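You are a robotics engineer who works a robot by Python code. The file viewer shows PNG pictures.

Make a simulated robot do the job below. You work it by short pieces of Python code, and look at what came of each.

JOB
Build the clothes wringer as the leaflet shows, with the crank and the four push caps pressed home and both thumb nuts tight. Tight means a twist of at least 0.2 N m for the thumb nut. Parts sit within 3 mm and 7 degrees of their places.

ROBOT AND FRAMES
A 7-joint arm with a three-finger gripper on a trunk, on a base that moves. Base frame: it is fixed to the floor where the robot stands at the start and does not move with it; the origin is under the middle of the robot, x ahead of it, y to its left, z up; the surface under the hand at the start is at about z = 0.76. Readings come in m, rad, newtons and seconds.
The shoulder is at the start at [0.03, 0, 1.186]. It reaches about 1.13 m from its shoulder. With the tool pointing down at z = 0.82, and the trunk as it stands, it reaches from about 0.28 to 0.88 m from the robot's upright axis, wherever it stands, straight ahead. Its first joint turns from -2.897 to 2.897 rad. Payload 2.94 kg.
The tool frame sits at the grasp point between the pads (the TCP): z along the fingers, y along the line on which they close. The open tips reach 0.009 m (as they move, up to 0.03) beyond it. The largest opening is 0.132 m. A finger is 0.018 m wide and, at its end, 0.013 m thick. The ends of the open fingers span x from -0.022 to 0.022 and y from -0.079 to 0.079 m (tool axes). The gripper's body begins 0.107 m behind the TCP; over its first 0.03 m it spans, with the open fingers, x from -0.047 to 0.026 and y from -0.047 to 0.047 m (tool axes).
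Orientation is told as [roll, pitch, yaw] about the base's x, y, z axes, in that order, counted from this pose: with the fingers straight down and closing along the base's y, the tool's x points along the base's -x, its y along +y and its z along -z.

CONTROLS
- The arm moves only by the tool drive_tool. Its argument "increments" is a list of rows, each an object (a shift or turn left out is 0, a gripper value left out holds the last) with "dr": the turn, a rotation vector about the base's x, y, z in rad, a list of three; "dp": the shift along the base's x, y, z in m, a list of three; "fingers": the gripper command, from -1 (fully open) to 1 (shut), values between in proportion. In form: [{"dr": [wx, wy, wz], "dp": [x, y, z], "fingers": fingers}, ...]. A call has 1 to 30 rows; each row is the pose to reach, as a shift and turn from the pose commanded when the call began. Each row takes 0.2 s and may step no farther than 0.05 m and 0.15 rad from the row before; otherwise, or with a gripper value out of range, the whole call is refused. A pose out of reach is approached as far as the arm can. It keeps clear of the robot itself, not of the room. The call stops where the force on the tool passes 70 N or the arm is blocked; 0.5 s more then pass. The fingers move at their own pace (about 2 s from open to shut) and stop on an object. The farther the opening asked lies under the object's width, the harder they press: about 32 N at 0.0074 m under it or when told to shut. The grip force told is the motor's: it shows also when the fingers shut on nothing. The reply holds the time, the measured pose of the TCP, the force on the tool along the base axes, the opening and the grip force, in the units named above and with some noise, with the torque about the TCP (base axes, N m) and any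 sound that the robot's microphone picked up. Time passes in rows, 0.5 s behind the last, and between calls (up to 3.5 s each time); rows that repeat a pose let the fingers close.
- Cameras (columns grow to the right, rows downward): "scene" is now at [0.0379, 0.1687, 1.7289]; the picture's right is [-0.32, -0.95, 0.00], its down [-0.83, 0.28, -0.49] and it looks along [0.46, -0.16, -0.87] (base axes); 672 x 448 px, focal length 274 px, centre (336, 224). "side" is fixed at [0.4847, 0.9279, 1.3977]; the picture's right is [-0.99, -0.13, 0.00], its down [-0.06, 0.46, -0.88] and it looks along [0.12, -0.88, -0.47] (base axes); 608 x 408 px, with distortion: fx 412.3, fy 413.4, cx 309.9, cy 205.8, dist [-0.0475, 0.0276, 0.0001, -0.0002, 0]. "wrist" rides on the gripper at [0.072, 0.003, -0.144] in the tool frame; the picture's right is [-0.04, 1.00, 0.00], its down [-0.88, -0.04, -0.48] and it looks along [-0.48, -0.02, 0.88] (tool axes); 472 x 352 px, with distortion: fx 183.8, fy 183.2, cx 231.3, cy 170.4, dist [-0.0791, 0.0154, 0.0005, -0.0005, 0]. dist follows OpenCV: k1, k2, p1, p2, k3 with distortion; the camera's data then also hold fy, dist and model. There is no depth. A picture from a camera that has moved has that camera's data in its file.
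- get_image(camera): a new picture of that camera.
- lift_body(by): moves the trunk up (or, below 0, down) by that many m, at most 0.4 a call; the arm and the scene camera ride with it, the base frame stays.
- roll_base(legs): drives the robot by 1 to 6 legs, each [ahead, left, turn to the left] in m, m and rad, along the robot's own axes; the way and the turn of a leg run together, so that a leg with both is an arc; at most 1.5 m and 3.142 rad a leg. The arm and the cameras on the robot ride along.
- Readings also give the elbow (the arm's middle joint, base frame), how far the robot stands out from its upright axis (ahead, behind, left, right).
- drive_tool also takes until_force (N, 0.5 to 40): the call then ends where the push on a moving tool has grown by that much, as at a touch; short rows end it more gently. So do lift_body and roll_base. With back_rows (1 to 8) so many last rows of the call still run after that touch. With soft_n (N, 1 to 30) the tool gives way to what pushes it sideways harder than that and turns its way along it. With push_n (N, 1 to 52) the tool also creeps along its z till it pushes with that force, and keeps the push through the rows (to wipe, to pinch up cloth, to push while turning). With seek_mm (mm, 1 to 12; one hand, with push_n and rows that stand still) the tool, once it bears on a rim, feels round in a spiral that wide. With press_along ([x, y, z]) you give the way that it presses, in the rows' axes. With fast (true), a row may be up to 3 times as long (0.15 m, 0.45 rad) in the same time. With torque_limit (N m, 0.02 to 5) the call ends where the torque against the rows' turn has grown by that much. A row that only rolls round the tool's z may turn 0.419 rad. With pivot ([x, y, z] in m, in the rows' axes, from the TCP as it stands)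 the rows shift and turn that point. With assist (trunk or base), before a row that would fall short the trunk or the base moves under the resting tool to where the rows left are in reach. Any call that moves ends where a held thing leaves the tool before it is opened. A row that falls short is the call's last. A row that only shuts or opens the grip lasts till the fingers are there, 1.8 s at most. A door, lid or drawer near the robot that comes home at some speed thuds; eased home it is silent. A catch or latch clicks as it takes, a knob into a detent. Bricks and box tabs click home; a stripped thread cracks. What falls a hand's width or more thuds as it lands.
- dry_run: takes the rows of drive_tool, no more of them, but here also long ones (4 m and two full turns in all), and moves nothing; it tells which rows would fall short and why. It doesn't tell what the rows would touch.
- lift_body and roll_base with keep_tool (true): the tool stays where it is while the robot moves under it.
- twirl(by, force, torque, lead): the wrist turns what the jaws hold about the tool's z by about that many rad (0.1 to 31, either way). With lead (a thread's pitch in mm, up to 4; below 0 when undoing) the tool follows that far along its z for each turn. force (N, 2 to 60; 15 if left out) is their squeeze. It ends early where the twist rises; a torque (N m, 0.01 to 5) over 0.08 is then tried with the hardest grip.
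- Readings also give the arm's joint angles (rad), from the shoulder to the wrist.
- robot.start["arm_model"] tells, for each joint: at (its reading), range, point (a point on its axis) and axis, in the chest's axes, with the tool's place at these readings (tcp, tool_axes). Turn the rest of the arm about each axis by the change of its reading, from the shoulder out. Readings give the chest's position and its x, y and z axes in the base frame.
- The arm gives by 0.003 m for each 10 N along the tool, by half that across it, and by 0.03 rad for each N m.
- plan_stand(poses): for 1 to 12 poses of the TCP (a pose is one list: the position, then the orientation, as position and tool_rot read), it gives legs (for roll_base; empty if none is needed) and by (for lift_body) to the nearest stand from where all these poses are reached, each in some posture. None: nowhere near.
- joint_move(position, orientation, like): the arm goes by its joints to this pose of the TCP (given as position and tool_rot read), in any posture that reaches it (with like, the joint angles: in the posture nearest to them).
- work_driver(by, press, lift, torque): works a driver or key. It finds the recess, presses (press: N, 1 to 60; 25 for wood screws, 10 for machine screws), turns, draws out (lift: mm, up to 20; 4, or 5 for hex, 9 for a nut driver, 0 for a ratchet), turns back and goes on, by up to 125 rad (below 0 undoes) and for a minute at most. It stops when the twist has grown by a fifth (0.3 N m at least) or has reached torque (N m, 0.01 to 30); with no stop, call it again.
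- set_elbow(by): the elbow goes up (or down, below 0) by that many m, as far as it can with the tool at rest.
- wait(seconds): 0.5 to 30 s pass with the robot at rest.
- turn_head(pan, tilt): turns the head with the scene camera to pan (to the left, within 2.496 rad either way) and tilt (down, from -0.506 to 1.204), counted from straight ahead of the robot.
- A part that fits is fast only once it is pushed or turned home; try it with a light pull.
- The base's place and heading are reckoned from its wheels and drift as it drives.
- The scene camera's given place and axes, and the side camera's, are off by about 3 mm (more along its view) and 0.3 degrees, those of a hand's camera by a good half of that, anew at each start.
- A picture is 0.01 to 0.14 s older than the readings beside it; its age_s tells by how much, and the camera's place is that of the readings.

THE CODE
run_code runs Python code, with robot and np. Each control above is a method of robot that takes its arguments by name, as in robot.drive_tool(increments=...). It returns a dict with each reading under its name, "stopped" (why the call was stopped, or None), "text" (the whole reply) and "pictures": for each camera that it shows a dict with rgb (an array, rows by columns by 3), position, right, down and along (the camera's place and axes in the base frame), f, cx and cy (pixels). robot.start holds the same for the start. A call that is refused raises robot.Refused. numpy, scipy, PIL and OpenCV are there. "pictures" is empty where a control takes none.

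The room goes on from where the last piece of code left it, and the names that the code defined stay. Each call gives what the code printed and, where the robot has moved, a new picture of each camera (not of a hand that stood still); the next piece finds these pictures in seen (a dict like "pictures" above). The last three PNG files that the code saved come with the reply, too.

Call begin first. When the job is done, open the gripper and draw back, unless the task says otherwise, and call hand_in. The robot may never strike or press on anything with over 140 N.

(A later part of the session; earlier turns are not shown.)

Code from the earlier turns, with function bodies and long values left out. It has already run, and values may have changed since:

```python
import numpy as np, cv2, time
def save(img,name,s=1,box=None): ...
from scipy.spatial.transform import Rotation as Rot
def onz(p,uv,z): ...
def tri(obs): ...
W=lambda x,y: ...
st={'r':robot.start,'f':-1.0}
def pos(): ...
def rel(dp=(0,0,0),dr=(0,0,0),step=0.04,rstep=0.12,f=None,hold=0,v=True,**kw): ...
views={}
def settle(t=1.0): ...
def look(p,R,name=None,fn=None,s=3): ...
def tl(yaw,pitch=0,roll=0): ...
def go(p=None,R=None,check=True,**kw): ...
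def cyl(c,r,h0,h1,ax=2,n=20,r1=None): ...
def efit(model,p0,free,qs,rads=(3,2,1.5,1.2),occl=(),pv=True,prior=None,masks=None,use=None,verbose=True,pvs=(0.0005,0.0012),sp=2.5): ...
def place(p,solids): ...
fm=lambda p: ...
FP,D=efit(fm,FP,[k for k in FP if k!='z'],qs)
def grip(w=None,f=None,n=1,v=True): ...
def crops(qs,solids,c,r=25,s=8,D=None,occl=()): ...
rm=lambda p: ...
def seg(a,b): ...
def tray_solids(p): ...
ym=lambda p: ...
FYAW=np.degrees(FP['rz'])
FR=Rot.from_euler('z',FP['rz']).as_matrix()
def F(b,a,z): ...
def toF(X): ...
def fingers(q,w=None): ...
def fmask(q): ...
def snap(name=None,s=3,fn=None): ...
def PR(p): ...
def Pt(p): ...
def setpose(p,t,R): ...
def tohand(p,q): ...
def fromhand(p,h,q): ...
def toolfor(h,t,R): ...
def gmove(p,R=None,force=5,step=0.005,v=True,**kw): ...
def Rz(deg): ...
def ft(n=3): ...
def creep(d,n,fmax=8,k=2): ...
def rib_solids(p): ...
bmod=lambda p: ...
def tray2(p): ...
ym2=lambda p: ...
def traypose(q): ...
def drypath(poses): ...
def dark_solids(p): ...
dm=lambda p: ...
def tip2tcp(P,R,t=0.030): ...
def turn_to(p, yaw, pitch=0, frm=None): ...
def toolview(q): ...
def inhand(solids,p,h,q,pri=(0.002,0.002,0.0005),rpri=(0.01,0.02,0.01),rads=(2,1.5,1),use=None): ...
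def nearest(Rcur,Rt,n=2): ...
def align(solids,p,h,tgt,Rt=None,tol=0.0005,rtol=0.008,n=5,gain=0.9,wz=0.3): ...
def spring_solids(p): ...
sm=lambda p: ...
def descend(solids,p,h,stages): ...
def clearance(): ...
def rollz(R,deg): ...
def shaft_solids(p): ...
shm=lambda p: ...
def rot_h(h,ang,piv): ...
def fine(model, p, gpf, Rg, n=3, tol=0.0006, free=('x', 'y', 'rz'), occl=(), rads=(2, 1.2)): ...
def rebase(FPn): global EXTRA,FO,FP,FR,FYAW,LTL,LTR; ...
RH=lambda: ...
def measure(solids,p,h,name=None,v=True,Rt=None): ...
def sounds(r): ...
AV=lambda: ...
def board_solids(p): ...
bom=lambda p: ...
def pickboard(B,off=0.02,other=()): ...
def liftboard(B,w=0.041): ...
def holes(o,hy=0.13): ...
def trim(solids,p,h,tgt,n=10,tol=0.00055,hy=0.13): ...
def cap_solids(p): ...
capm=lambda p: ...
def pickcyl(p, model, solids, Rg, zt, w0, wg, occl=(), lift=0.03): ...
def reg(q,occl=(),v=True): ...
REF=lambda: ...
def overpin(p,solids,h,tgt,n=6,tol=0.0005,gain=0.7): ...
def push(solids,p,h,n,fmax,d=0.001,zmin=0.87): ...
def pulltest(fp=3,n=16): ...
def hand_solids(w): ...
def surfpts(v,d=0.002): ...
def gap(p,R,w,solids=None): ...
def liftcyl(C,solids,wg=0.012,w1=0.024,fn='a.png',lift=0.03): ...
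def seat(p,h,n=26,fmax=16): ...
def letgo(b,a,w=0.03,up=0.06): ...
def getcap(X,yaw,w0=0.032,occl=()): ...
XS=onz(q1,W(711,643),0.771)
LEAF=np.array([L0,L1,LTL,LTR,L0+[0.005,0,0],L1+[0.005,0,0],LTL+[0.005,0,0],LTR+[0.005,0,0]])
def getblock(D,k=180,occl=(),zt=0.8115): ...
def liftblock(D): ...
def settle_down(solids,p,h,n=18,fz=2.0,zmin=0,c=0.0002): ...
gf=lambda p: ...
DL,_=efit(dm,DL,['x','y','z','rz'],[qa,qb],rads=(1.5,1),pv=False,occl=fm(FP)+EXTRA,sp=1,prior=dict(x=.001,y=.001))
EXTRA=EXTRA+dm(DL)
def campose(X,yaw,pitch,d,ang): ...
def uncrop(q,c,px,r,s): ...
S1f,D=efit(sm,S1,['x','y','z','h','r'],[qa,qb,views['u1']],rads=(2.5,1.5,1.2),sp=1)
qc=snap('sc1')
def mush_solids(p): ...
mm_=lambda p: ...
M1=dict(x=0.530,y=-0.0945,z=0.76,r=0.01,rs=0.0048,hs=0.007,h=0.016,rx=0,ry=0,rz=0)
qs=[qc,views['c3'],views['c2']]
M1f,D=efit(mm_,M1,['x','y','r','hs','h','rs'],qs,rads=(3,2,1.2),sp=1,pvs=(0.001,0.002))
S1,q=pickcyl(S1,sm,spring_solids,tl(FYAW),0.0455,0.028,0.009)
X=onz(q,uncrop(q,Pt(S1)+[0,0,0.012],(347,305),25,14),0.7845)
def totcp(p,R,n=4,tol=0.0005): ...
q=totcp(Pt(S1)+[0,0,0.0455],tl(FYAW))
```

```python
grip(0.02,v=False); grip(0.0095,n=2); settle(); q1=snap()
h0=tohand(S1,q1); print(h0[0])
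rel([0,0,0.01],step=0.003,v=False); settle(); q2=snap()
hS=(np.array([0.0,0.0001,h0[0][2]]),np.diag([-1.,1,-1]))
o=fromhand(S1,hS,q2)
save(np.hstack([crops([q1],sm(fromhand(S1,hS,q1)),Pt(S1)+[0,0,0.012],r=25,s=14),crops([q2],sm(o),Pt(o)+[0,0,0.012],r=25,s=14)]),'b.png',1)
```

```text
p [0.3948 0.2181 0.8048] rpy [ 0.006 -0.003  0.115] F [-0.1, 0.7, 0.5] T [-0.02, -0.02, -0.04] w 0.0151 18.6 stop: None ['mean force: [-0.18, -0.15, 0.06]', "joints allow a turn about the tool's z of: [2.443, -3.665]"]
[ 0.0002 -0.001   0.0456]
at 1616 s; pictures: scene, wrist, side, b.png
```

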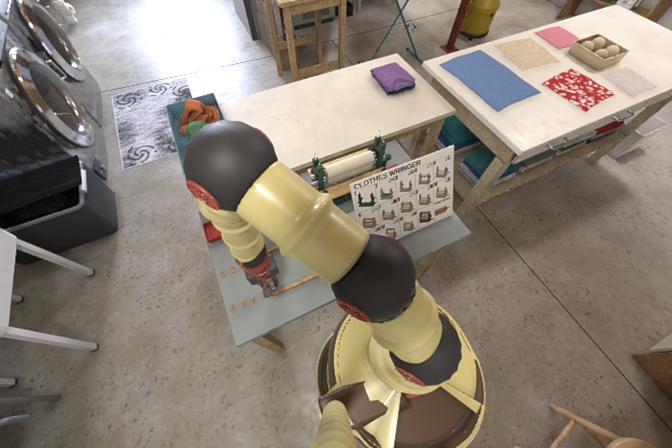

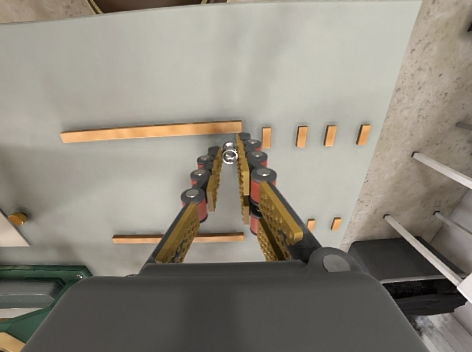

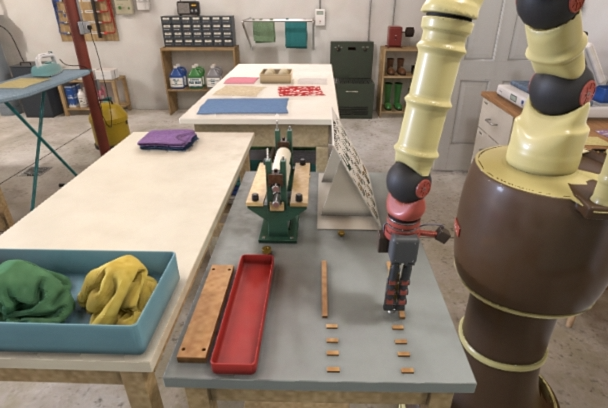

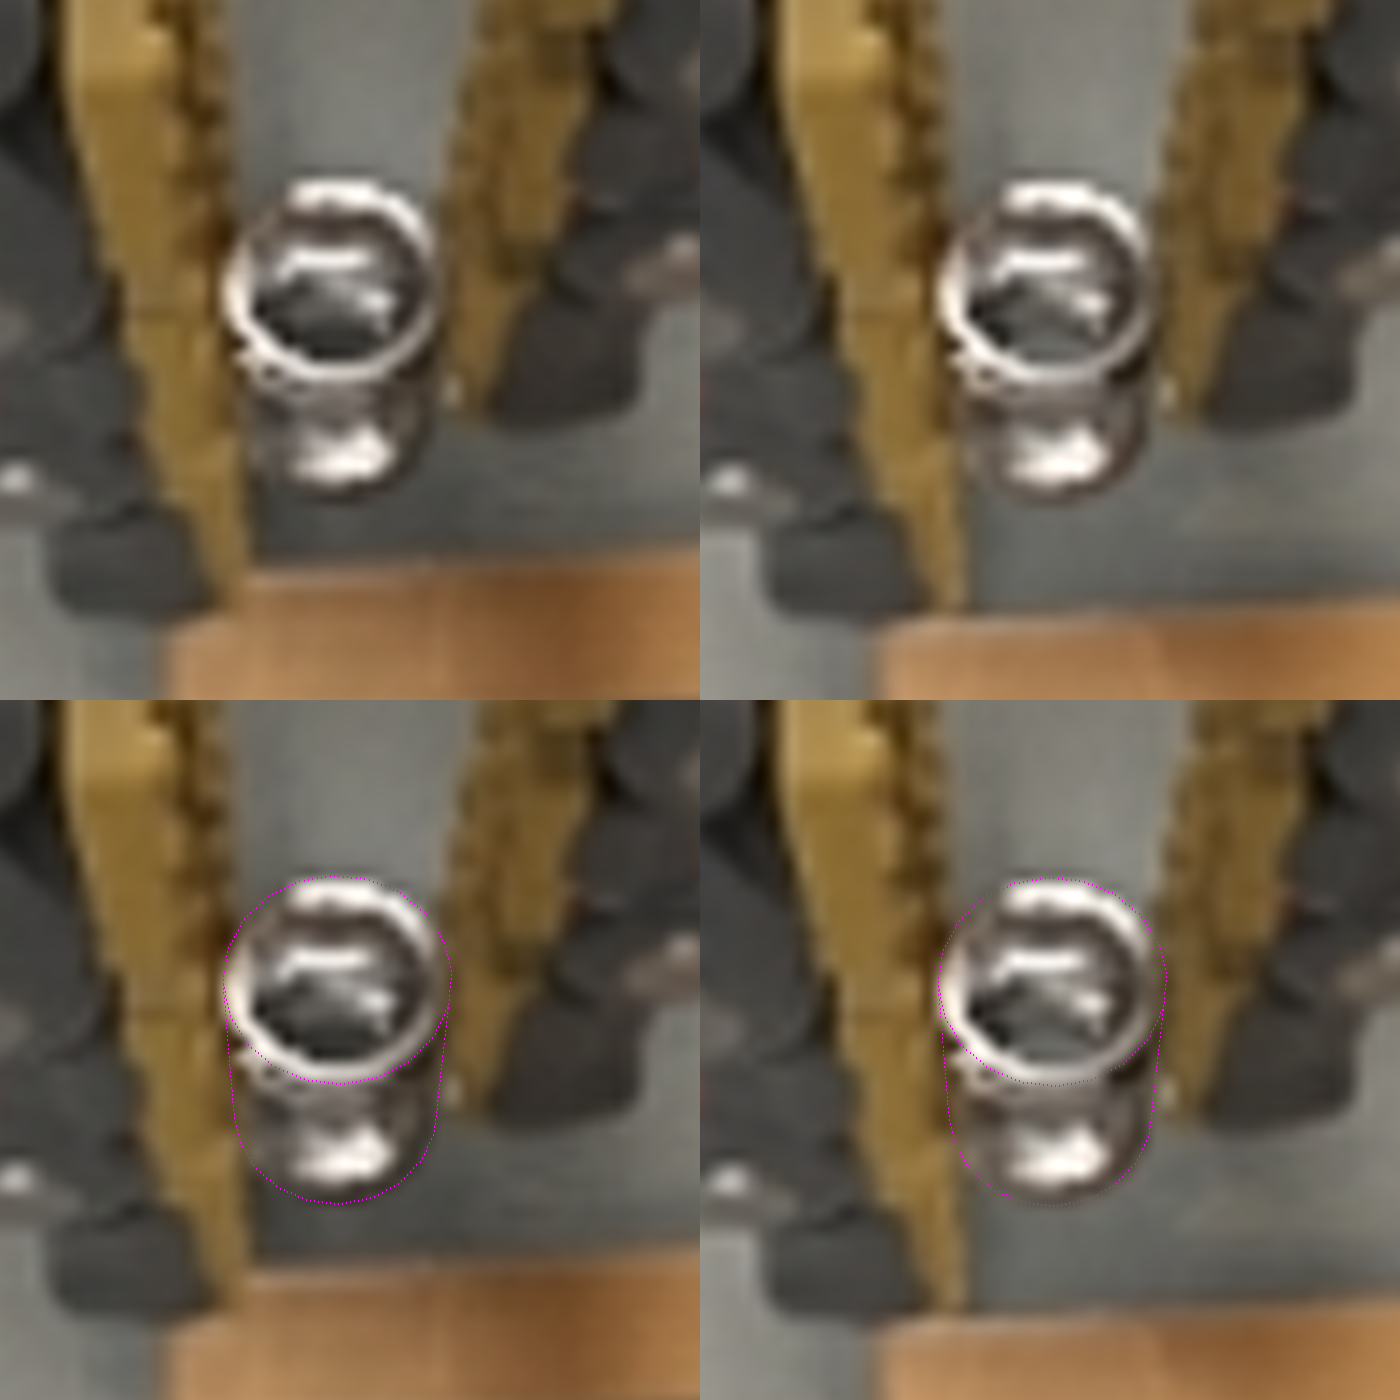

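```python
hS=(np.array([0.0,0.0003,0.0456]),np.diag([-1.,1,-1]))
def lean(phi,yaw=0): return Rot.from_rotvec(-np.radians(phi)*FR[:,0]).as_matrix()@tl(FYAW+yaw)
Rl=lean(16); print(Rl@[0,0,-1]@FR)
go([0.41,0.21,1.0],tl(FYAW),v=False)
go([0.58,0.08,1.11],tl(FYAW),v=False)
pl=toF(Pt(DL))
go(F(pl[0],pl[1]+0.003,1.05)-Rl@hS[0],Rl,v=False)
q,o=measure(spring_solids,S1,hS)
q,o=overpin(S1,spring_solids,hS,[pl[0],pl[1]+0.003,1.0],n=2,tol=0.001)
save(crops([q],sm(o)+fm(FP)+dm(DL),Pt(o),r=45,s=8),'a.png',1)
```

```text
[-0.      0.2756  0.9613]
obj in frame [-0.0004  0.1338  1.0513] rot mrad [-278.    1.   -4.] F [-0.4 -0.  -0.1] T [0.02 0.02 0.03]
obj in frame [-0.0003  0.1338  1.0511] rot mrad [-278.    1.   -4.] F [-0.1 -0.1 -0.3] T [ 0.02 -0.02  0.02]
obj in frame [0.0002 0.1326 1.0023] rot mrad [-278.    1.   -4.] F [ 0.1 -0.1 -0.2] T [-0.02 -0.04  0.01]
at 1628 s; pictures: scene, wrist, side, a.png
```

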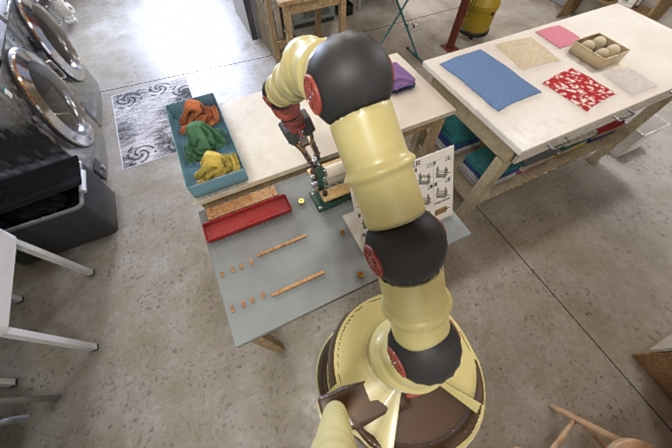

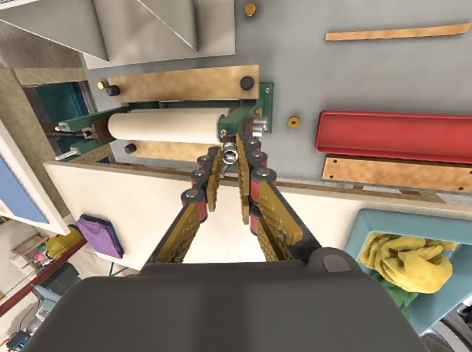

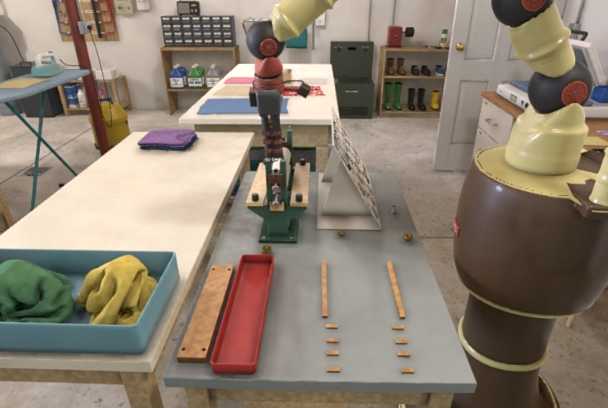

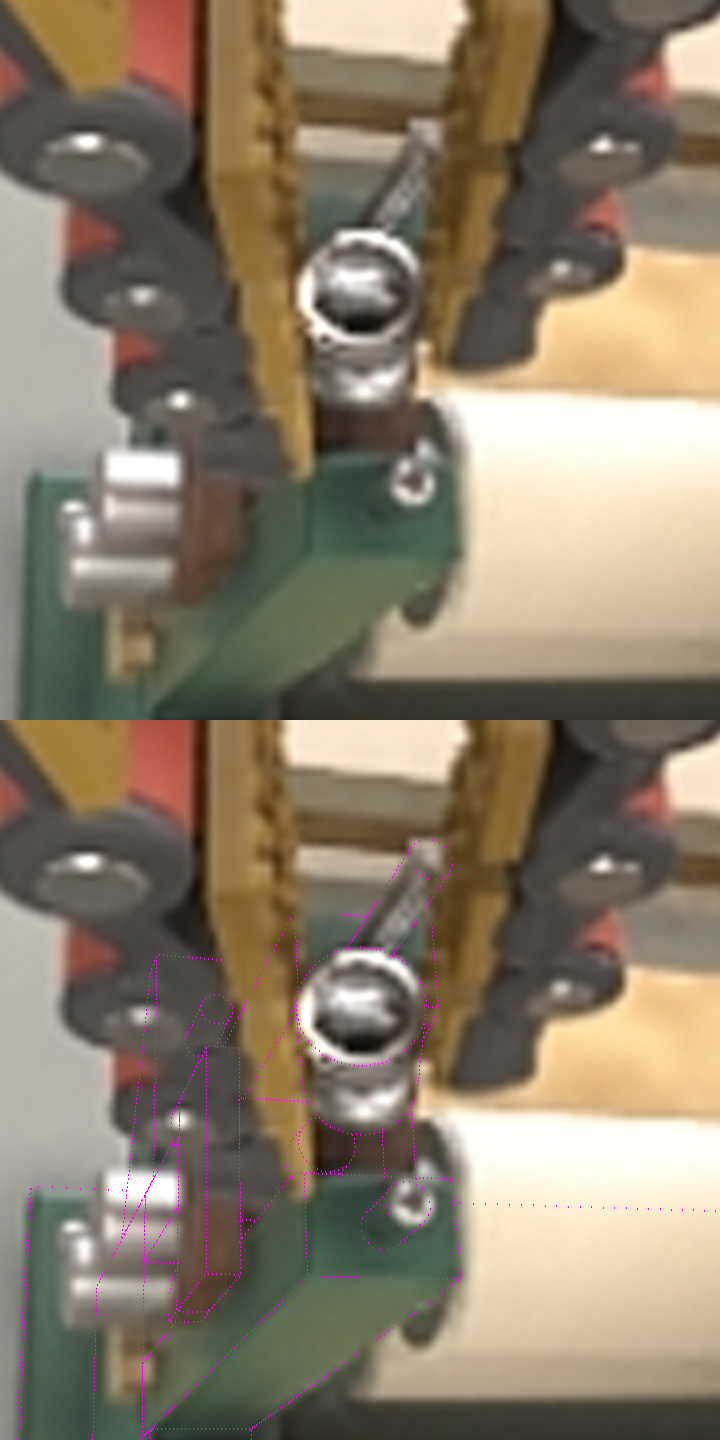

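```python
ok,q,o=descend(spring_solids,S1,hS,[(0.988,0.002,2.5),(0.979,0.001,2.5)]); print(ok)
q,o=overpin(S1,spring_solids,hS,[pl[0]-0.0002,pl[1]+0.0007,0.978],n=6,tol=0.0005)
save(crops([q],sm(o)+fm(FP)+dm(DL),Pt(o),r=45,s=8),'a.png',1)
```

```text
obj in frame [0.0008 0.134  0.9871] rot mrad [-279.    0.   -5.] F [ 0.  -0.1 -0.1] T [ 0.04 -0.    0.  ]
obj in frame [0.0003 0.1332 0.9798] rot mrad [-278.    1.   -4.] F [ 0.3 -0.1 -0. ] T [ 0.03 -0.02  0.  ]
True
obj in frame [0.0003 0.1333 0.9797] rot mrad [-279.    1.   -4.] F [-0.2  0.  -0.5] T [ 0.    0.01 -0.02]
obj in frame [-0.0002  0.1306  0.978 ] rot mrad [-279.    1.   -4.] F [-0.2  0.2 -0.2] T [-0.04  0.01  0.03]
obj in frame [0.0014 0.1306 0.9776] rot mrad [-278.    1.   -5.] F [ 0.2  0.1 -0.1] T [0.   0.01 0.02]
obj in frame [0.0008 0.1302 0.9776] rot mrad [-279.    1.   -4.] F [ 0.1  0.2 -0.2] T [0.   0.   0.01]
at 1639 s; pictures: scene, wrist, side, a.png
```

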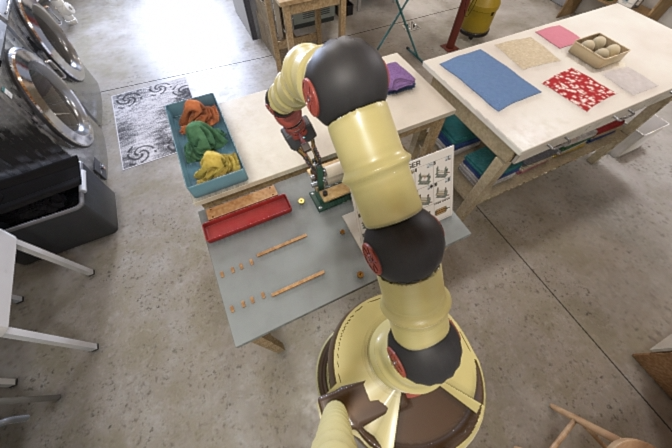

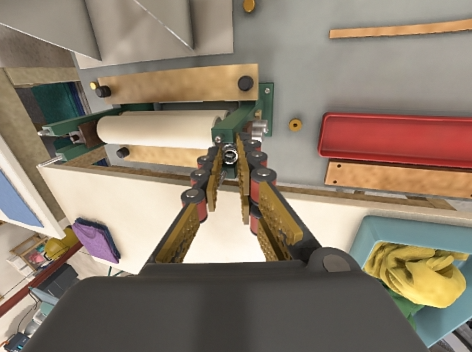

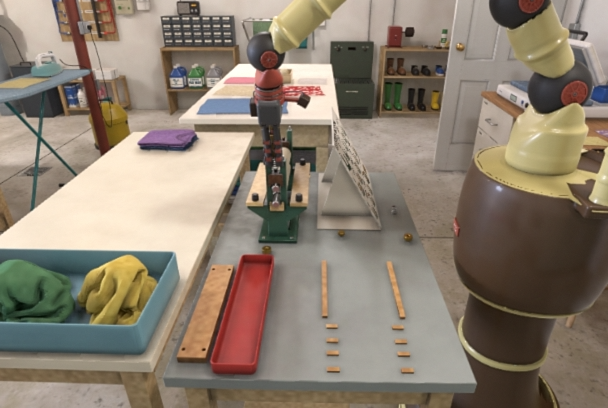

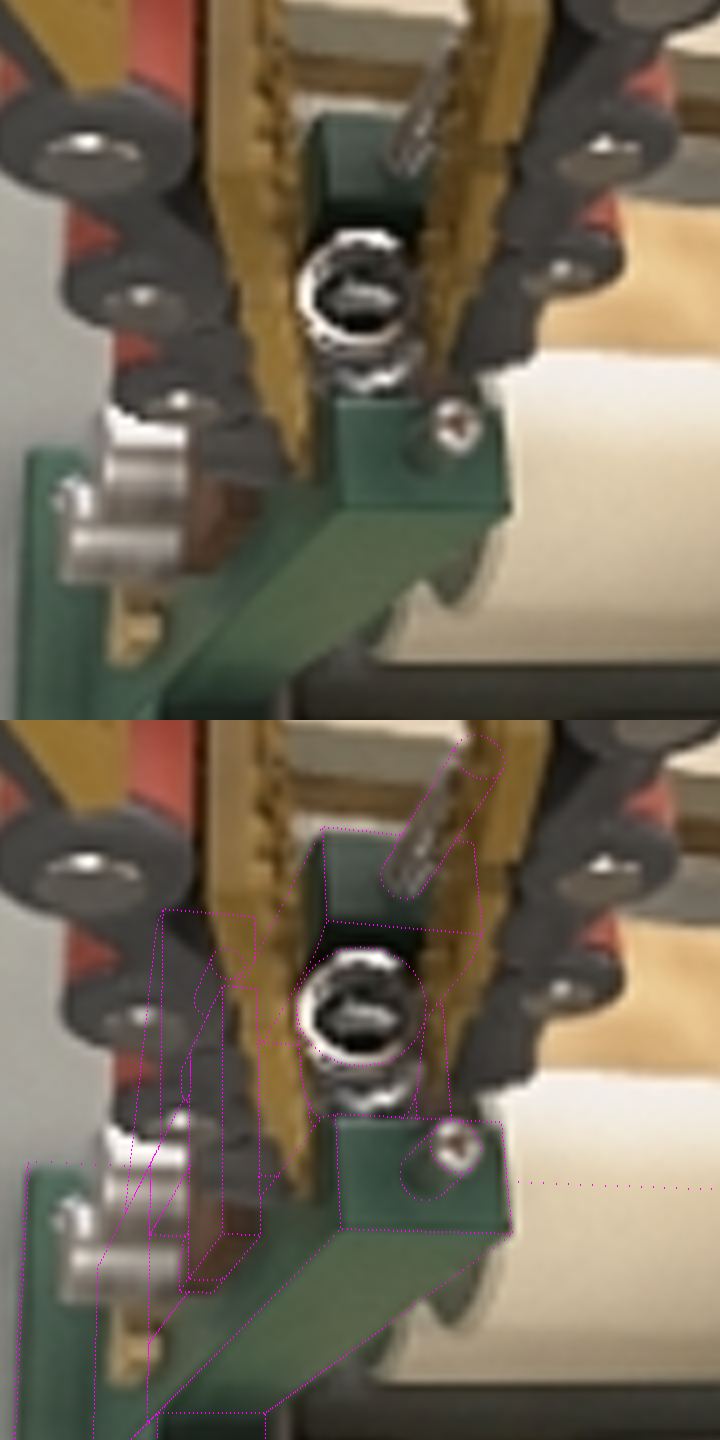

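```python
def track_down(p,solids,h,ba,zmin,fz=1.5,n=20,g=0.35):
    o=fromhand(p,h,st['q'])
    for i in range(n):
        e=np.array(ba)-toF(Pt(o))[:2]; e=np.clip(e*g,-0.0005,0.0005)*(np.abs(e)>0.0003)
        rel(FR@np.r_[e,-0.001],v=False); q,o=measure(solids,p,h)
        f=np.array(st['r']['mean force'])
        if f[2]>fz or np.linalg.norm(f)>2*fz or o['z']<zmin: break
    return q,o
q,o=track_down(S1,spring_solids,hS,[pl[0]-0.0002,pl[1]+0.0002],0.9685)
save(crops([q],sm(o)+fm(FP)+dm(DL),Pt(o),r=45,s=8),'a.png',1)
```

```text
obj in frame [0.0009 0.1306 0.9769] rot mrad [-279.    2.   -4.] F [-0.2 -0.  -0.2] T [-0.03  0.    0.02]
obj in frame [0.0003 0.1305 0.9752] rot mrad [-279.    1.   -4.] F [-0.1  0.1 -0. ] T [-0.02 -0.01  0.  ]
obj in frame [0.0007 0.1296 0.9745] rot mrad [-278.    1.   -4.] F [-0.   0.1 -0.1] T [ 0.02 -0.01  0.02]
obj in frame [0.0005 0.1298 0.973 ] rot mrad [-278.    1.   -4.] F [-0.1  0.2 -0.1] T [0.02 0.02 0.02]
obj in frame [0.0005 0.1298 0.973 ] rot mrad [-278.    1.   -4.] F [ 0.3  0.1 -0.1] T [ 0.    0.04 -0.01]
obj in frame [-0.0001  0.1299  0.9714] rot mrad [-279.    1.   -4.] F [-0.   0.2 -0.1] T [0.02 0.06 0.03]
obj in frame [0.0009 0.1298 0.9705] rot mrad [-279.    1.   -4.] F [ 0.   0.3 -0.1] T [ 0.01 -0.01  0.03]
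obj in frame [0.0004 0.1295 0.9698] rot mrad [-278.    1.   -3.] F [-0.   0.2 -0.6] T [ 0.03 -0.    0.01]
obj in frame [0.     0.1295 0.969 ] rot mrad [-277.   -1.   -3.] F [0.4 1.3 0.2] T [ 0.05 -0.02  0.05]
obj in frame [0.0009 0.1294 0.9683] rot mrad [-278.    1.   -3.] F [-0.6  1.3 -0.2] T [-0.01 -0.03 -0.01]
at 1652 s; pictures: scene, wrist, side, a.png
```

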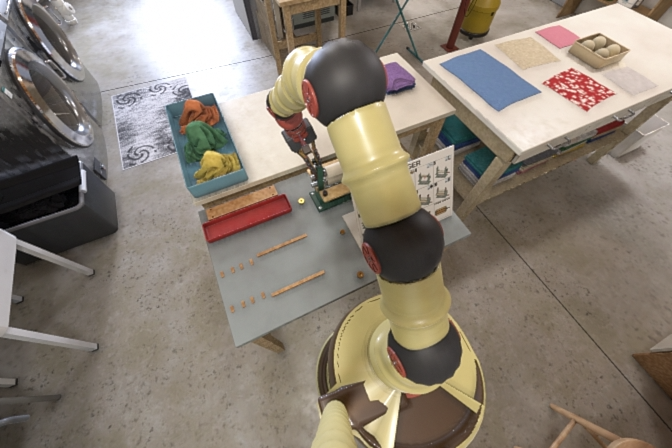

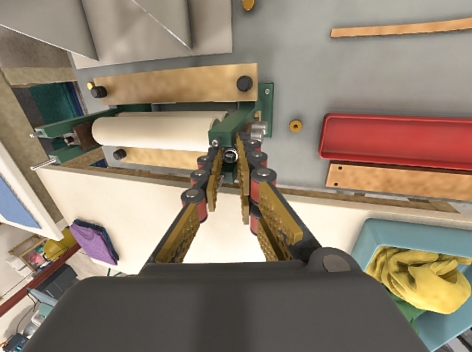

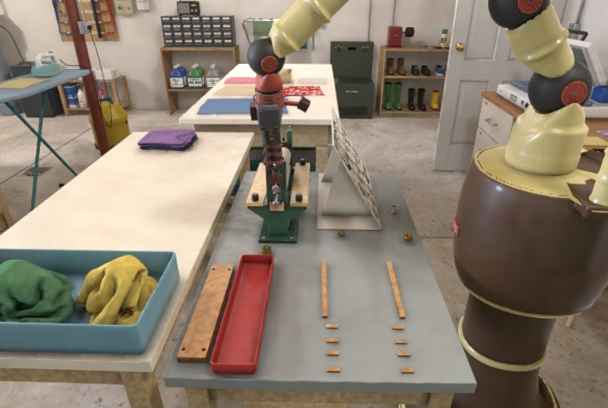

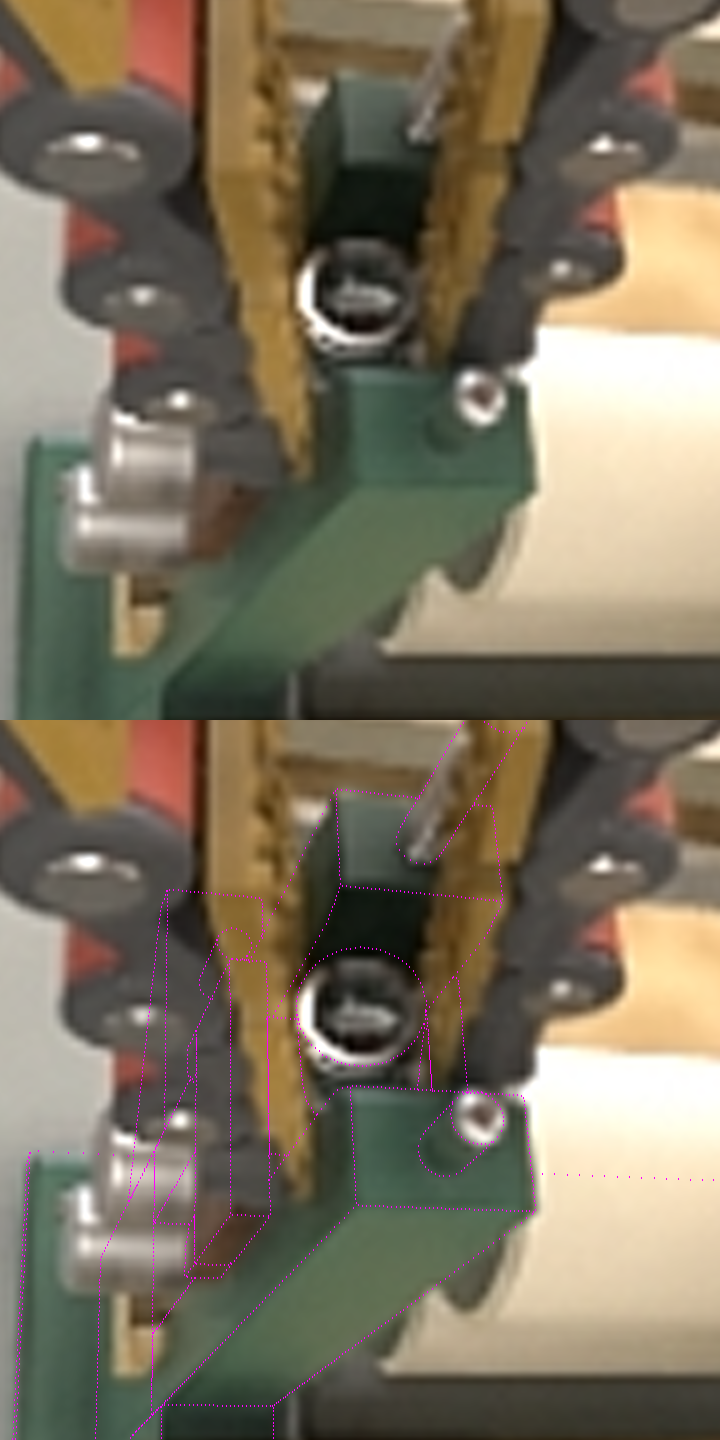

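```python
grip(0.018,n=2); grip(0.026,n=2); settle(); q1=snap(); print(ft(1),sounds(st['r']))
SL=dict(S1); SL.update(zip('xyz',F(pl[0],pl[1],0.9648))); SL.update(rx=0,ry=0)
r=rel(FR@[0,0.004,0.05],step=0.003,until_force=3,v=False)
settle(); q2=reg(snap(),occl=EXTRA)
save(crops([q1,q2],sm(SL)+fm(FP)+dm(DL),Pt(SL)+[0,0,0.015],r=40,s=8),'a.png',1)
```

```text
p [ 0.7076 -0.046   1.0108] rpy [-0.277  0.003  0.113] F [0.2, -0.2, 0.7] T [-0.02, 0.02, -0.03] w 0.0176 0.1 stop: None ['mean force: [-0.27, 0.33, 0.19]', "joints allow a turn about the tool's z of: [2.618, -3.142]"]
p [ 0.7084 -0.0455  1.0115] rpy [-0.277  0.005  0.113] F [0.9, 0.4, -0.5] T [0.02, 0.01, 0.01] w 0.0257 0.0 stop: None ['mean force: [0.22, 0.17, -0.06]', "joints allow a turn about the tool's z of: [2.618, -3.142]"]
(array([0.0072, 0.3213, 0.13  ]), array([ 0.0409,  0.0053, -0.02  ])) []
reg dTCP mm [-0.8  1.   0.3] mrad [-0.8 -1.3 -1.2]
at 1660 s; pictures: scene, wrist, side, a.png
```

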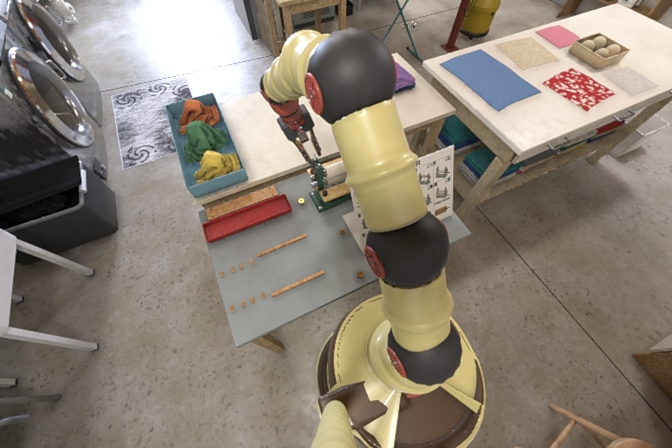

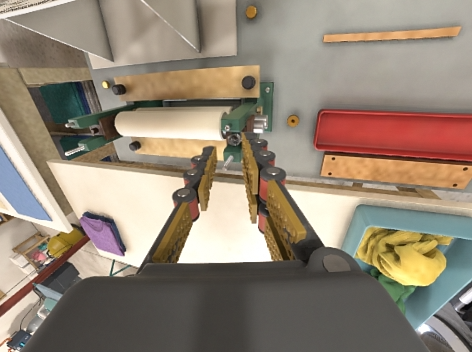

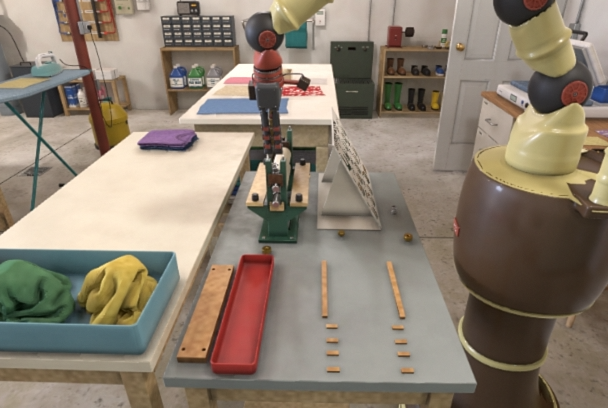

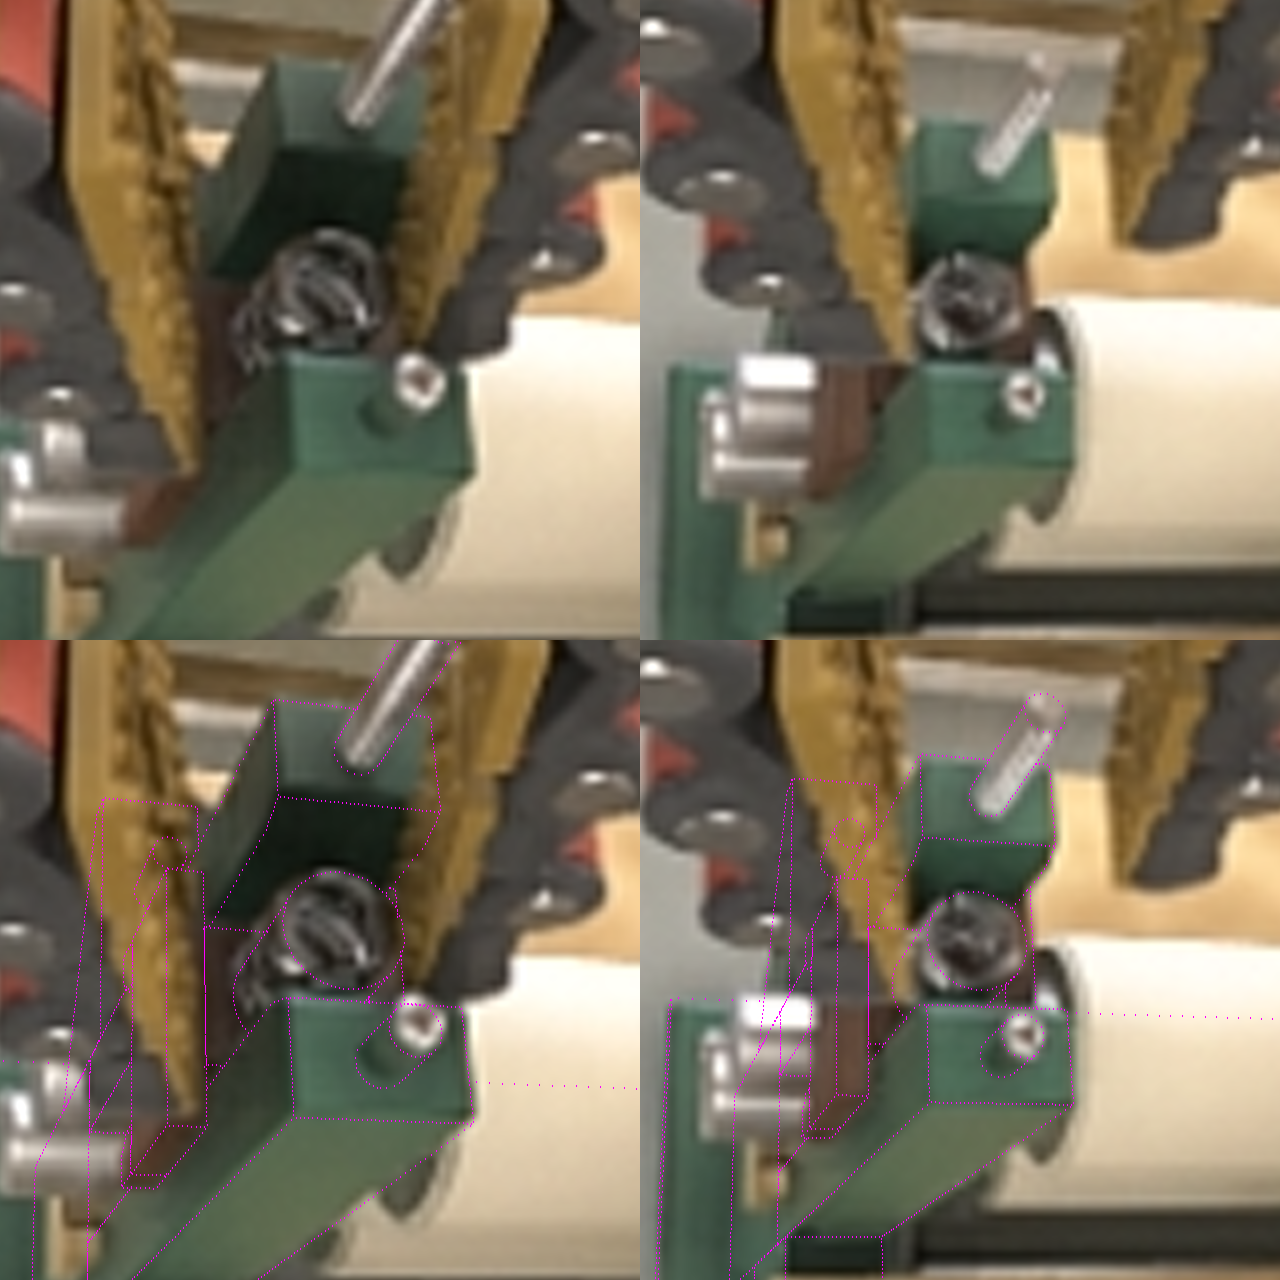

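```python
go(F(0,0.19,1.09),tl(FYAW-40),v=False); grip(0.10,v=False)
p,R=campose(F(0,0.13,0.978),FYAW-90,-40,0.15,52); print(toF(p),gap(p,R,0.10))
go(p+FR@[0,0.04,0.05],R,v=False)
r=gmove(p,R,force=3,step=0.005,v=False); settle(1); qa=reg(snap('sl'),occl=EXTRA)
save(crops([qa],sm(SL)+fm(FP)+dm(DL),Pt(SL)+[0,0,0.01],r=45,s=9),'a.png',1)
```

```text
[-0.003   0.1005  1.0063] {'two': 19.0, 'thumb': 25.0, 'two_up': 20.0, 'thumb_up': 29.0, 'palm': 49.0, 'body': 70.0, 'cam': 69.0}
reg dTCP mm [-0.1  1.  -0.4] mrad [-1.3  0.4 -2.8]
at 1671 s; pictures: scene, wrist, side, a.png
```

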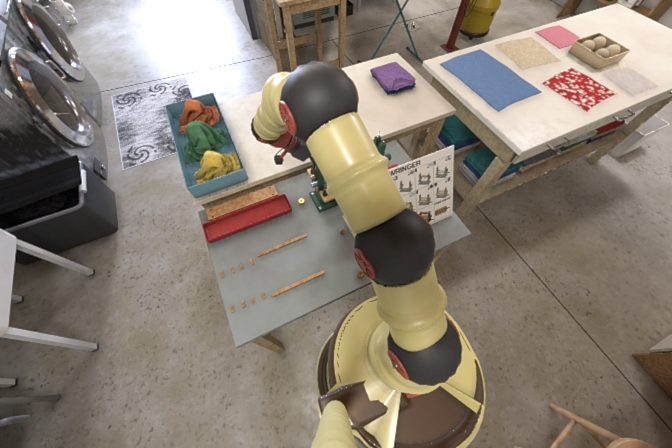

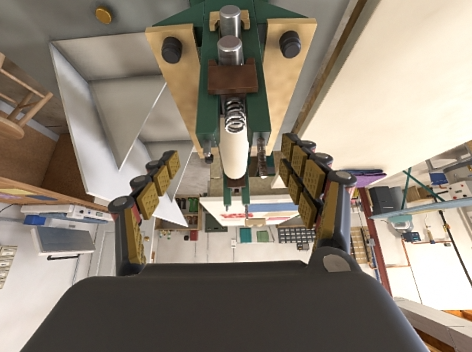

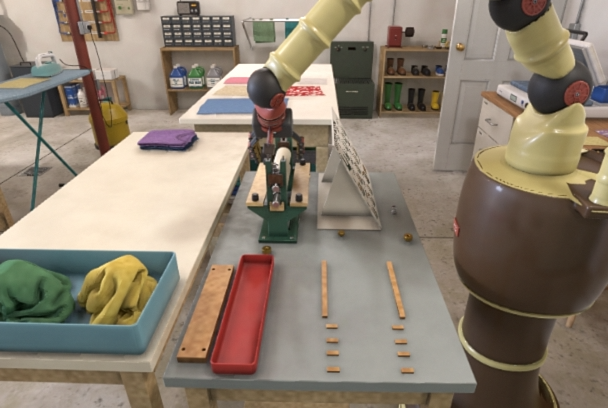

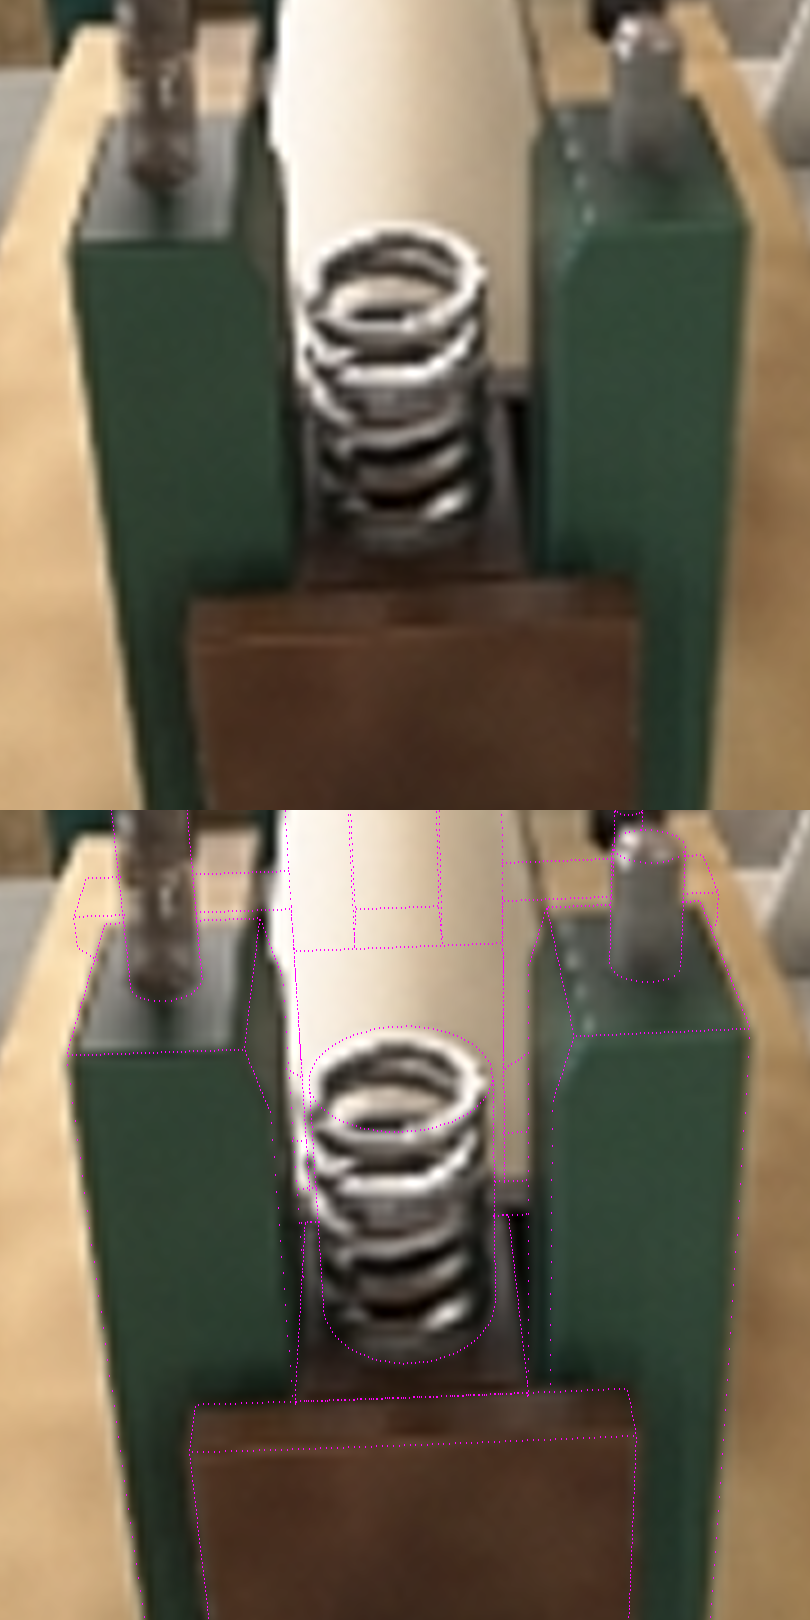

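```python
Xt=tri([(qa,uncrop(qa,Pt(SL)+[0,0,0.01],(396,280),45,9)),(q2,uncrop(q2,Pt(SL)+[0,0,0.015],(329,302),40,8))]); print(toF(Xt[0]),Xt[1])
SLtop=toF(Xt[0])
go(p+FR@[0,0.04,0.07],R,v=False)
go([0.58,0.02,1.11],tl(-30),v=False); grip(0.028,v=False)
go([0.38,-0.24,1.10],tl(FYAW),v=False)
q=look([XS[0],XS[1],0.84],tl(FYAW),'s4')
S2=dict(S1); S2.update(x=XS[0],y=XS[1])
print(min(gap([XS[0],XS[1],0.805],tl(FYAW),0.03,[LEAF]).values()))
save(crops([q],sm(S2),Pt(S2)+[0,0,0.012],r=25,s=14),'b.png',1)
```

```text
[0.001  0.1306 0.989 ] [array([-0.3, -0.1]), array([-0.1,  0.2])]
33.0
at 1682 s; pictures: scene, wrist, side, b.png
```

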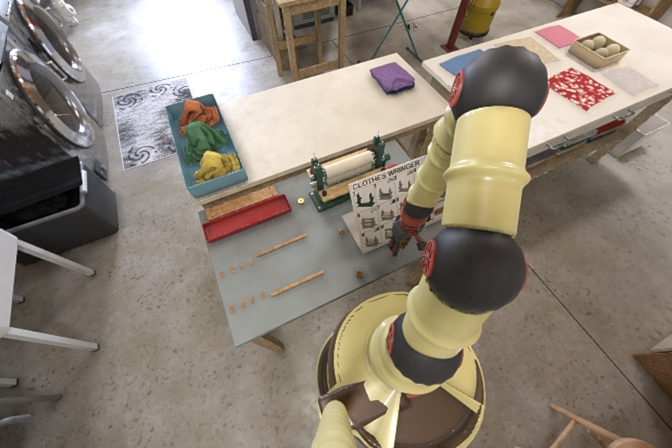

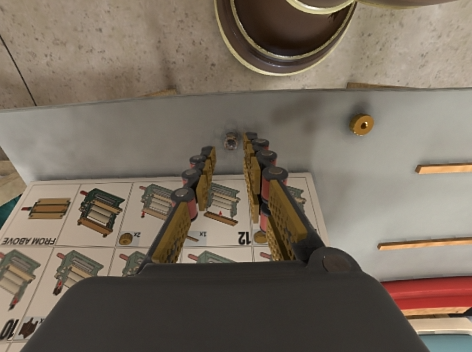

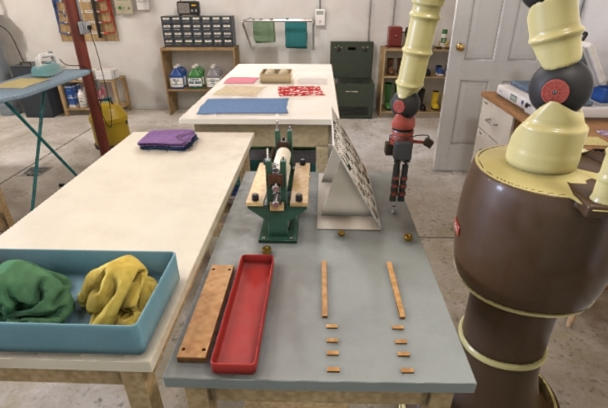

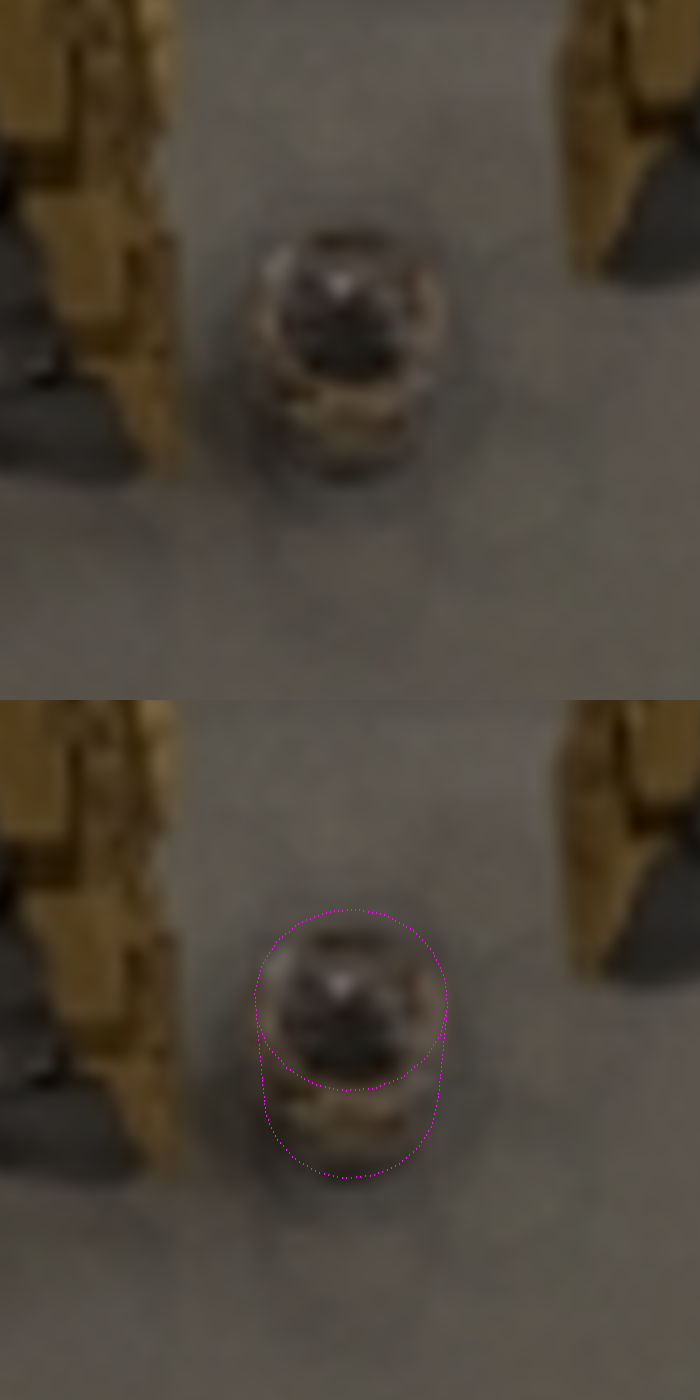

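```python
X=onz(q,uncrop(q,Pt(S2)+[0,0,0.012],(349,309),25,14),0.7845); S2.update(x=X[0],y=X[1]); print(X)
q=totcp(Pt(S2)+[0,0,0.062],tl(FYAW),n=2,tol=0.001)
q=totcp(Pt(S2)+[0,0,0.0455],tl(FYAW))
bright=lambda im,g=2.0:np.clip(im.astype(float)*g,0,255).astype(np.uint8)
save(bright(crops([q],sm(S2),Pt(S2)+[0,0,0.012],r=25,s=14)),'b.png',1)
```

```text
[ 0.3742 -0.2563  0.7845]
err [  0.4   1.2 -20.3]
err [ 0.3 -1.6 -0.5]
err [ 0.3 -0.2 -0.4]
err [  0.3  -0.2 -16.9]
err [-0.1  0.5  0.3]
err [-1.   0.8  1.3]
err [-0.6 -1.  -0.9]
err [ 0.5 -0.3  0.2]
at 1696 s; pictures: scene, wrist, side, b.png
```

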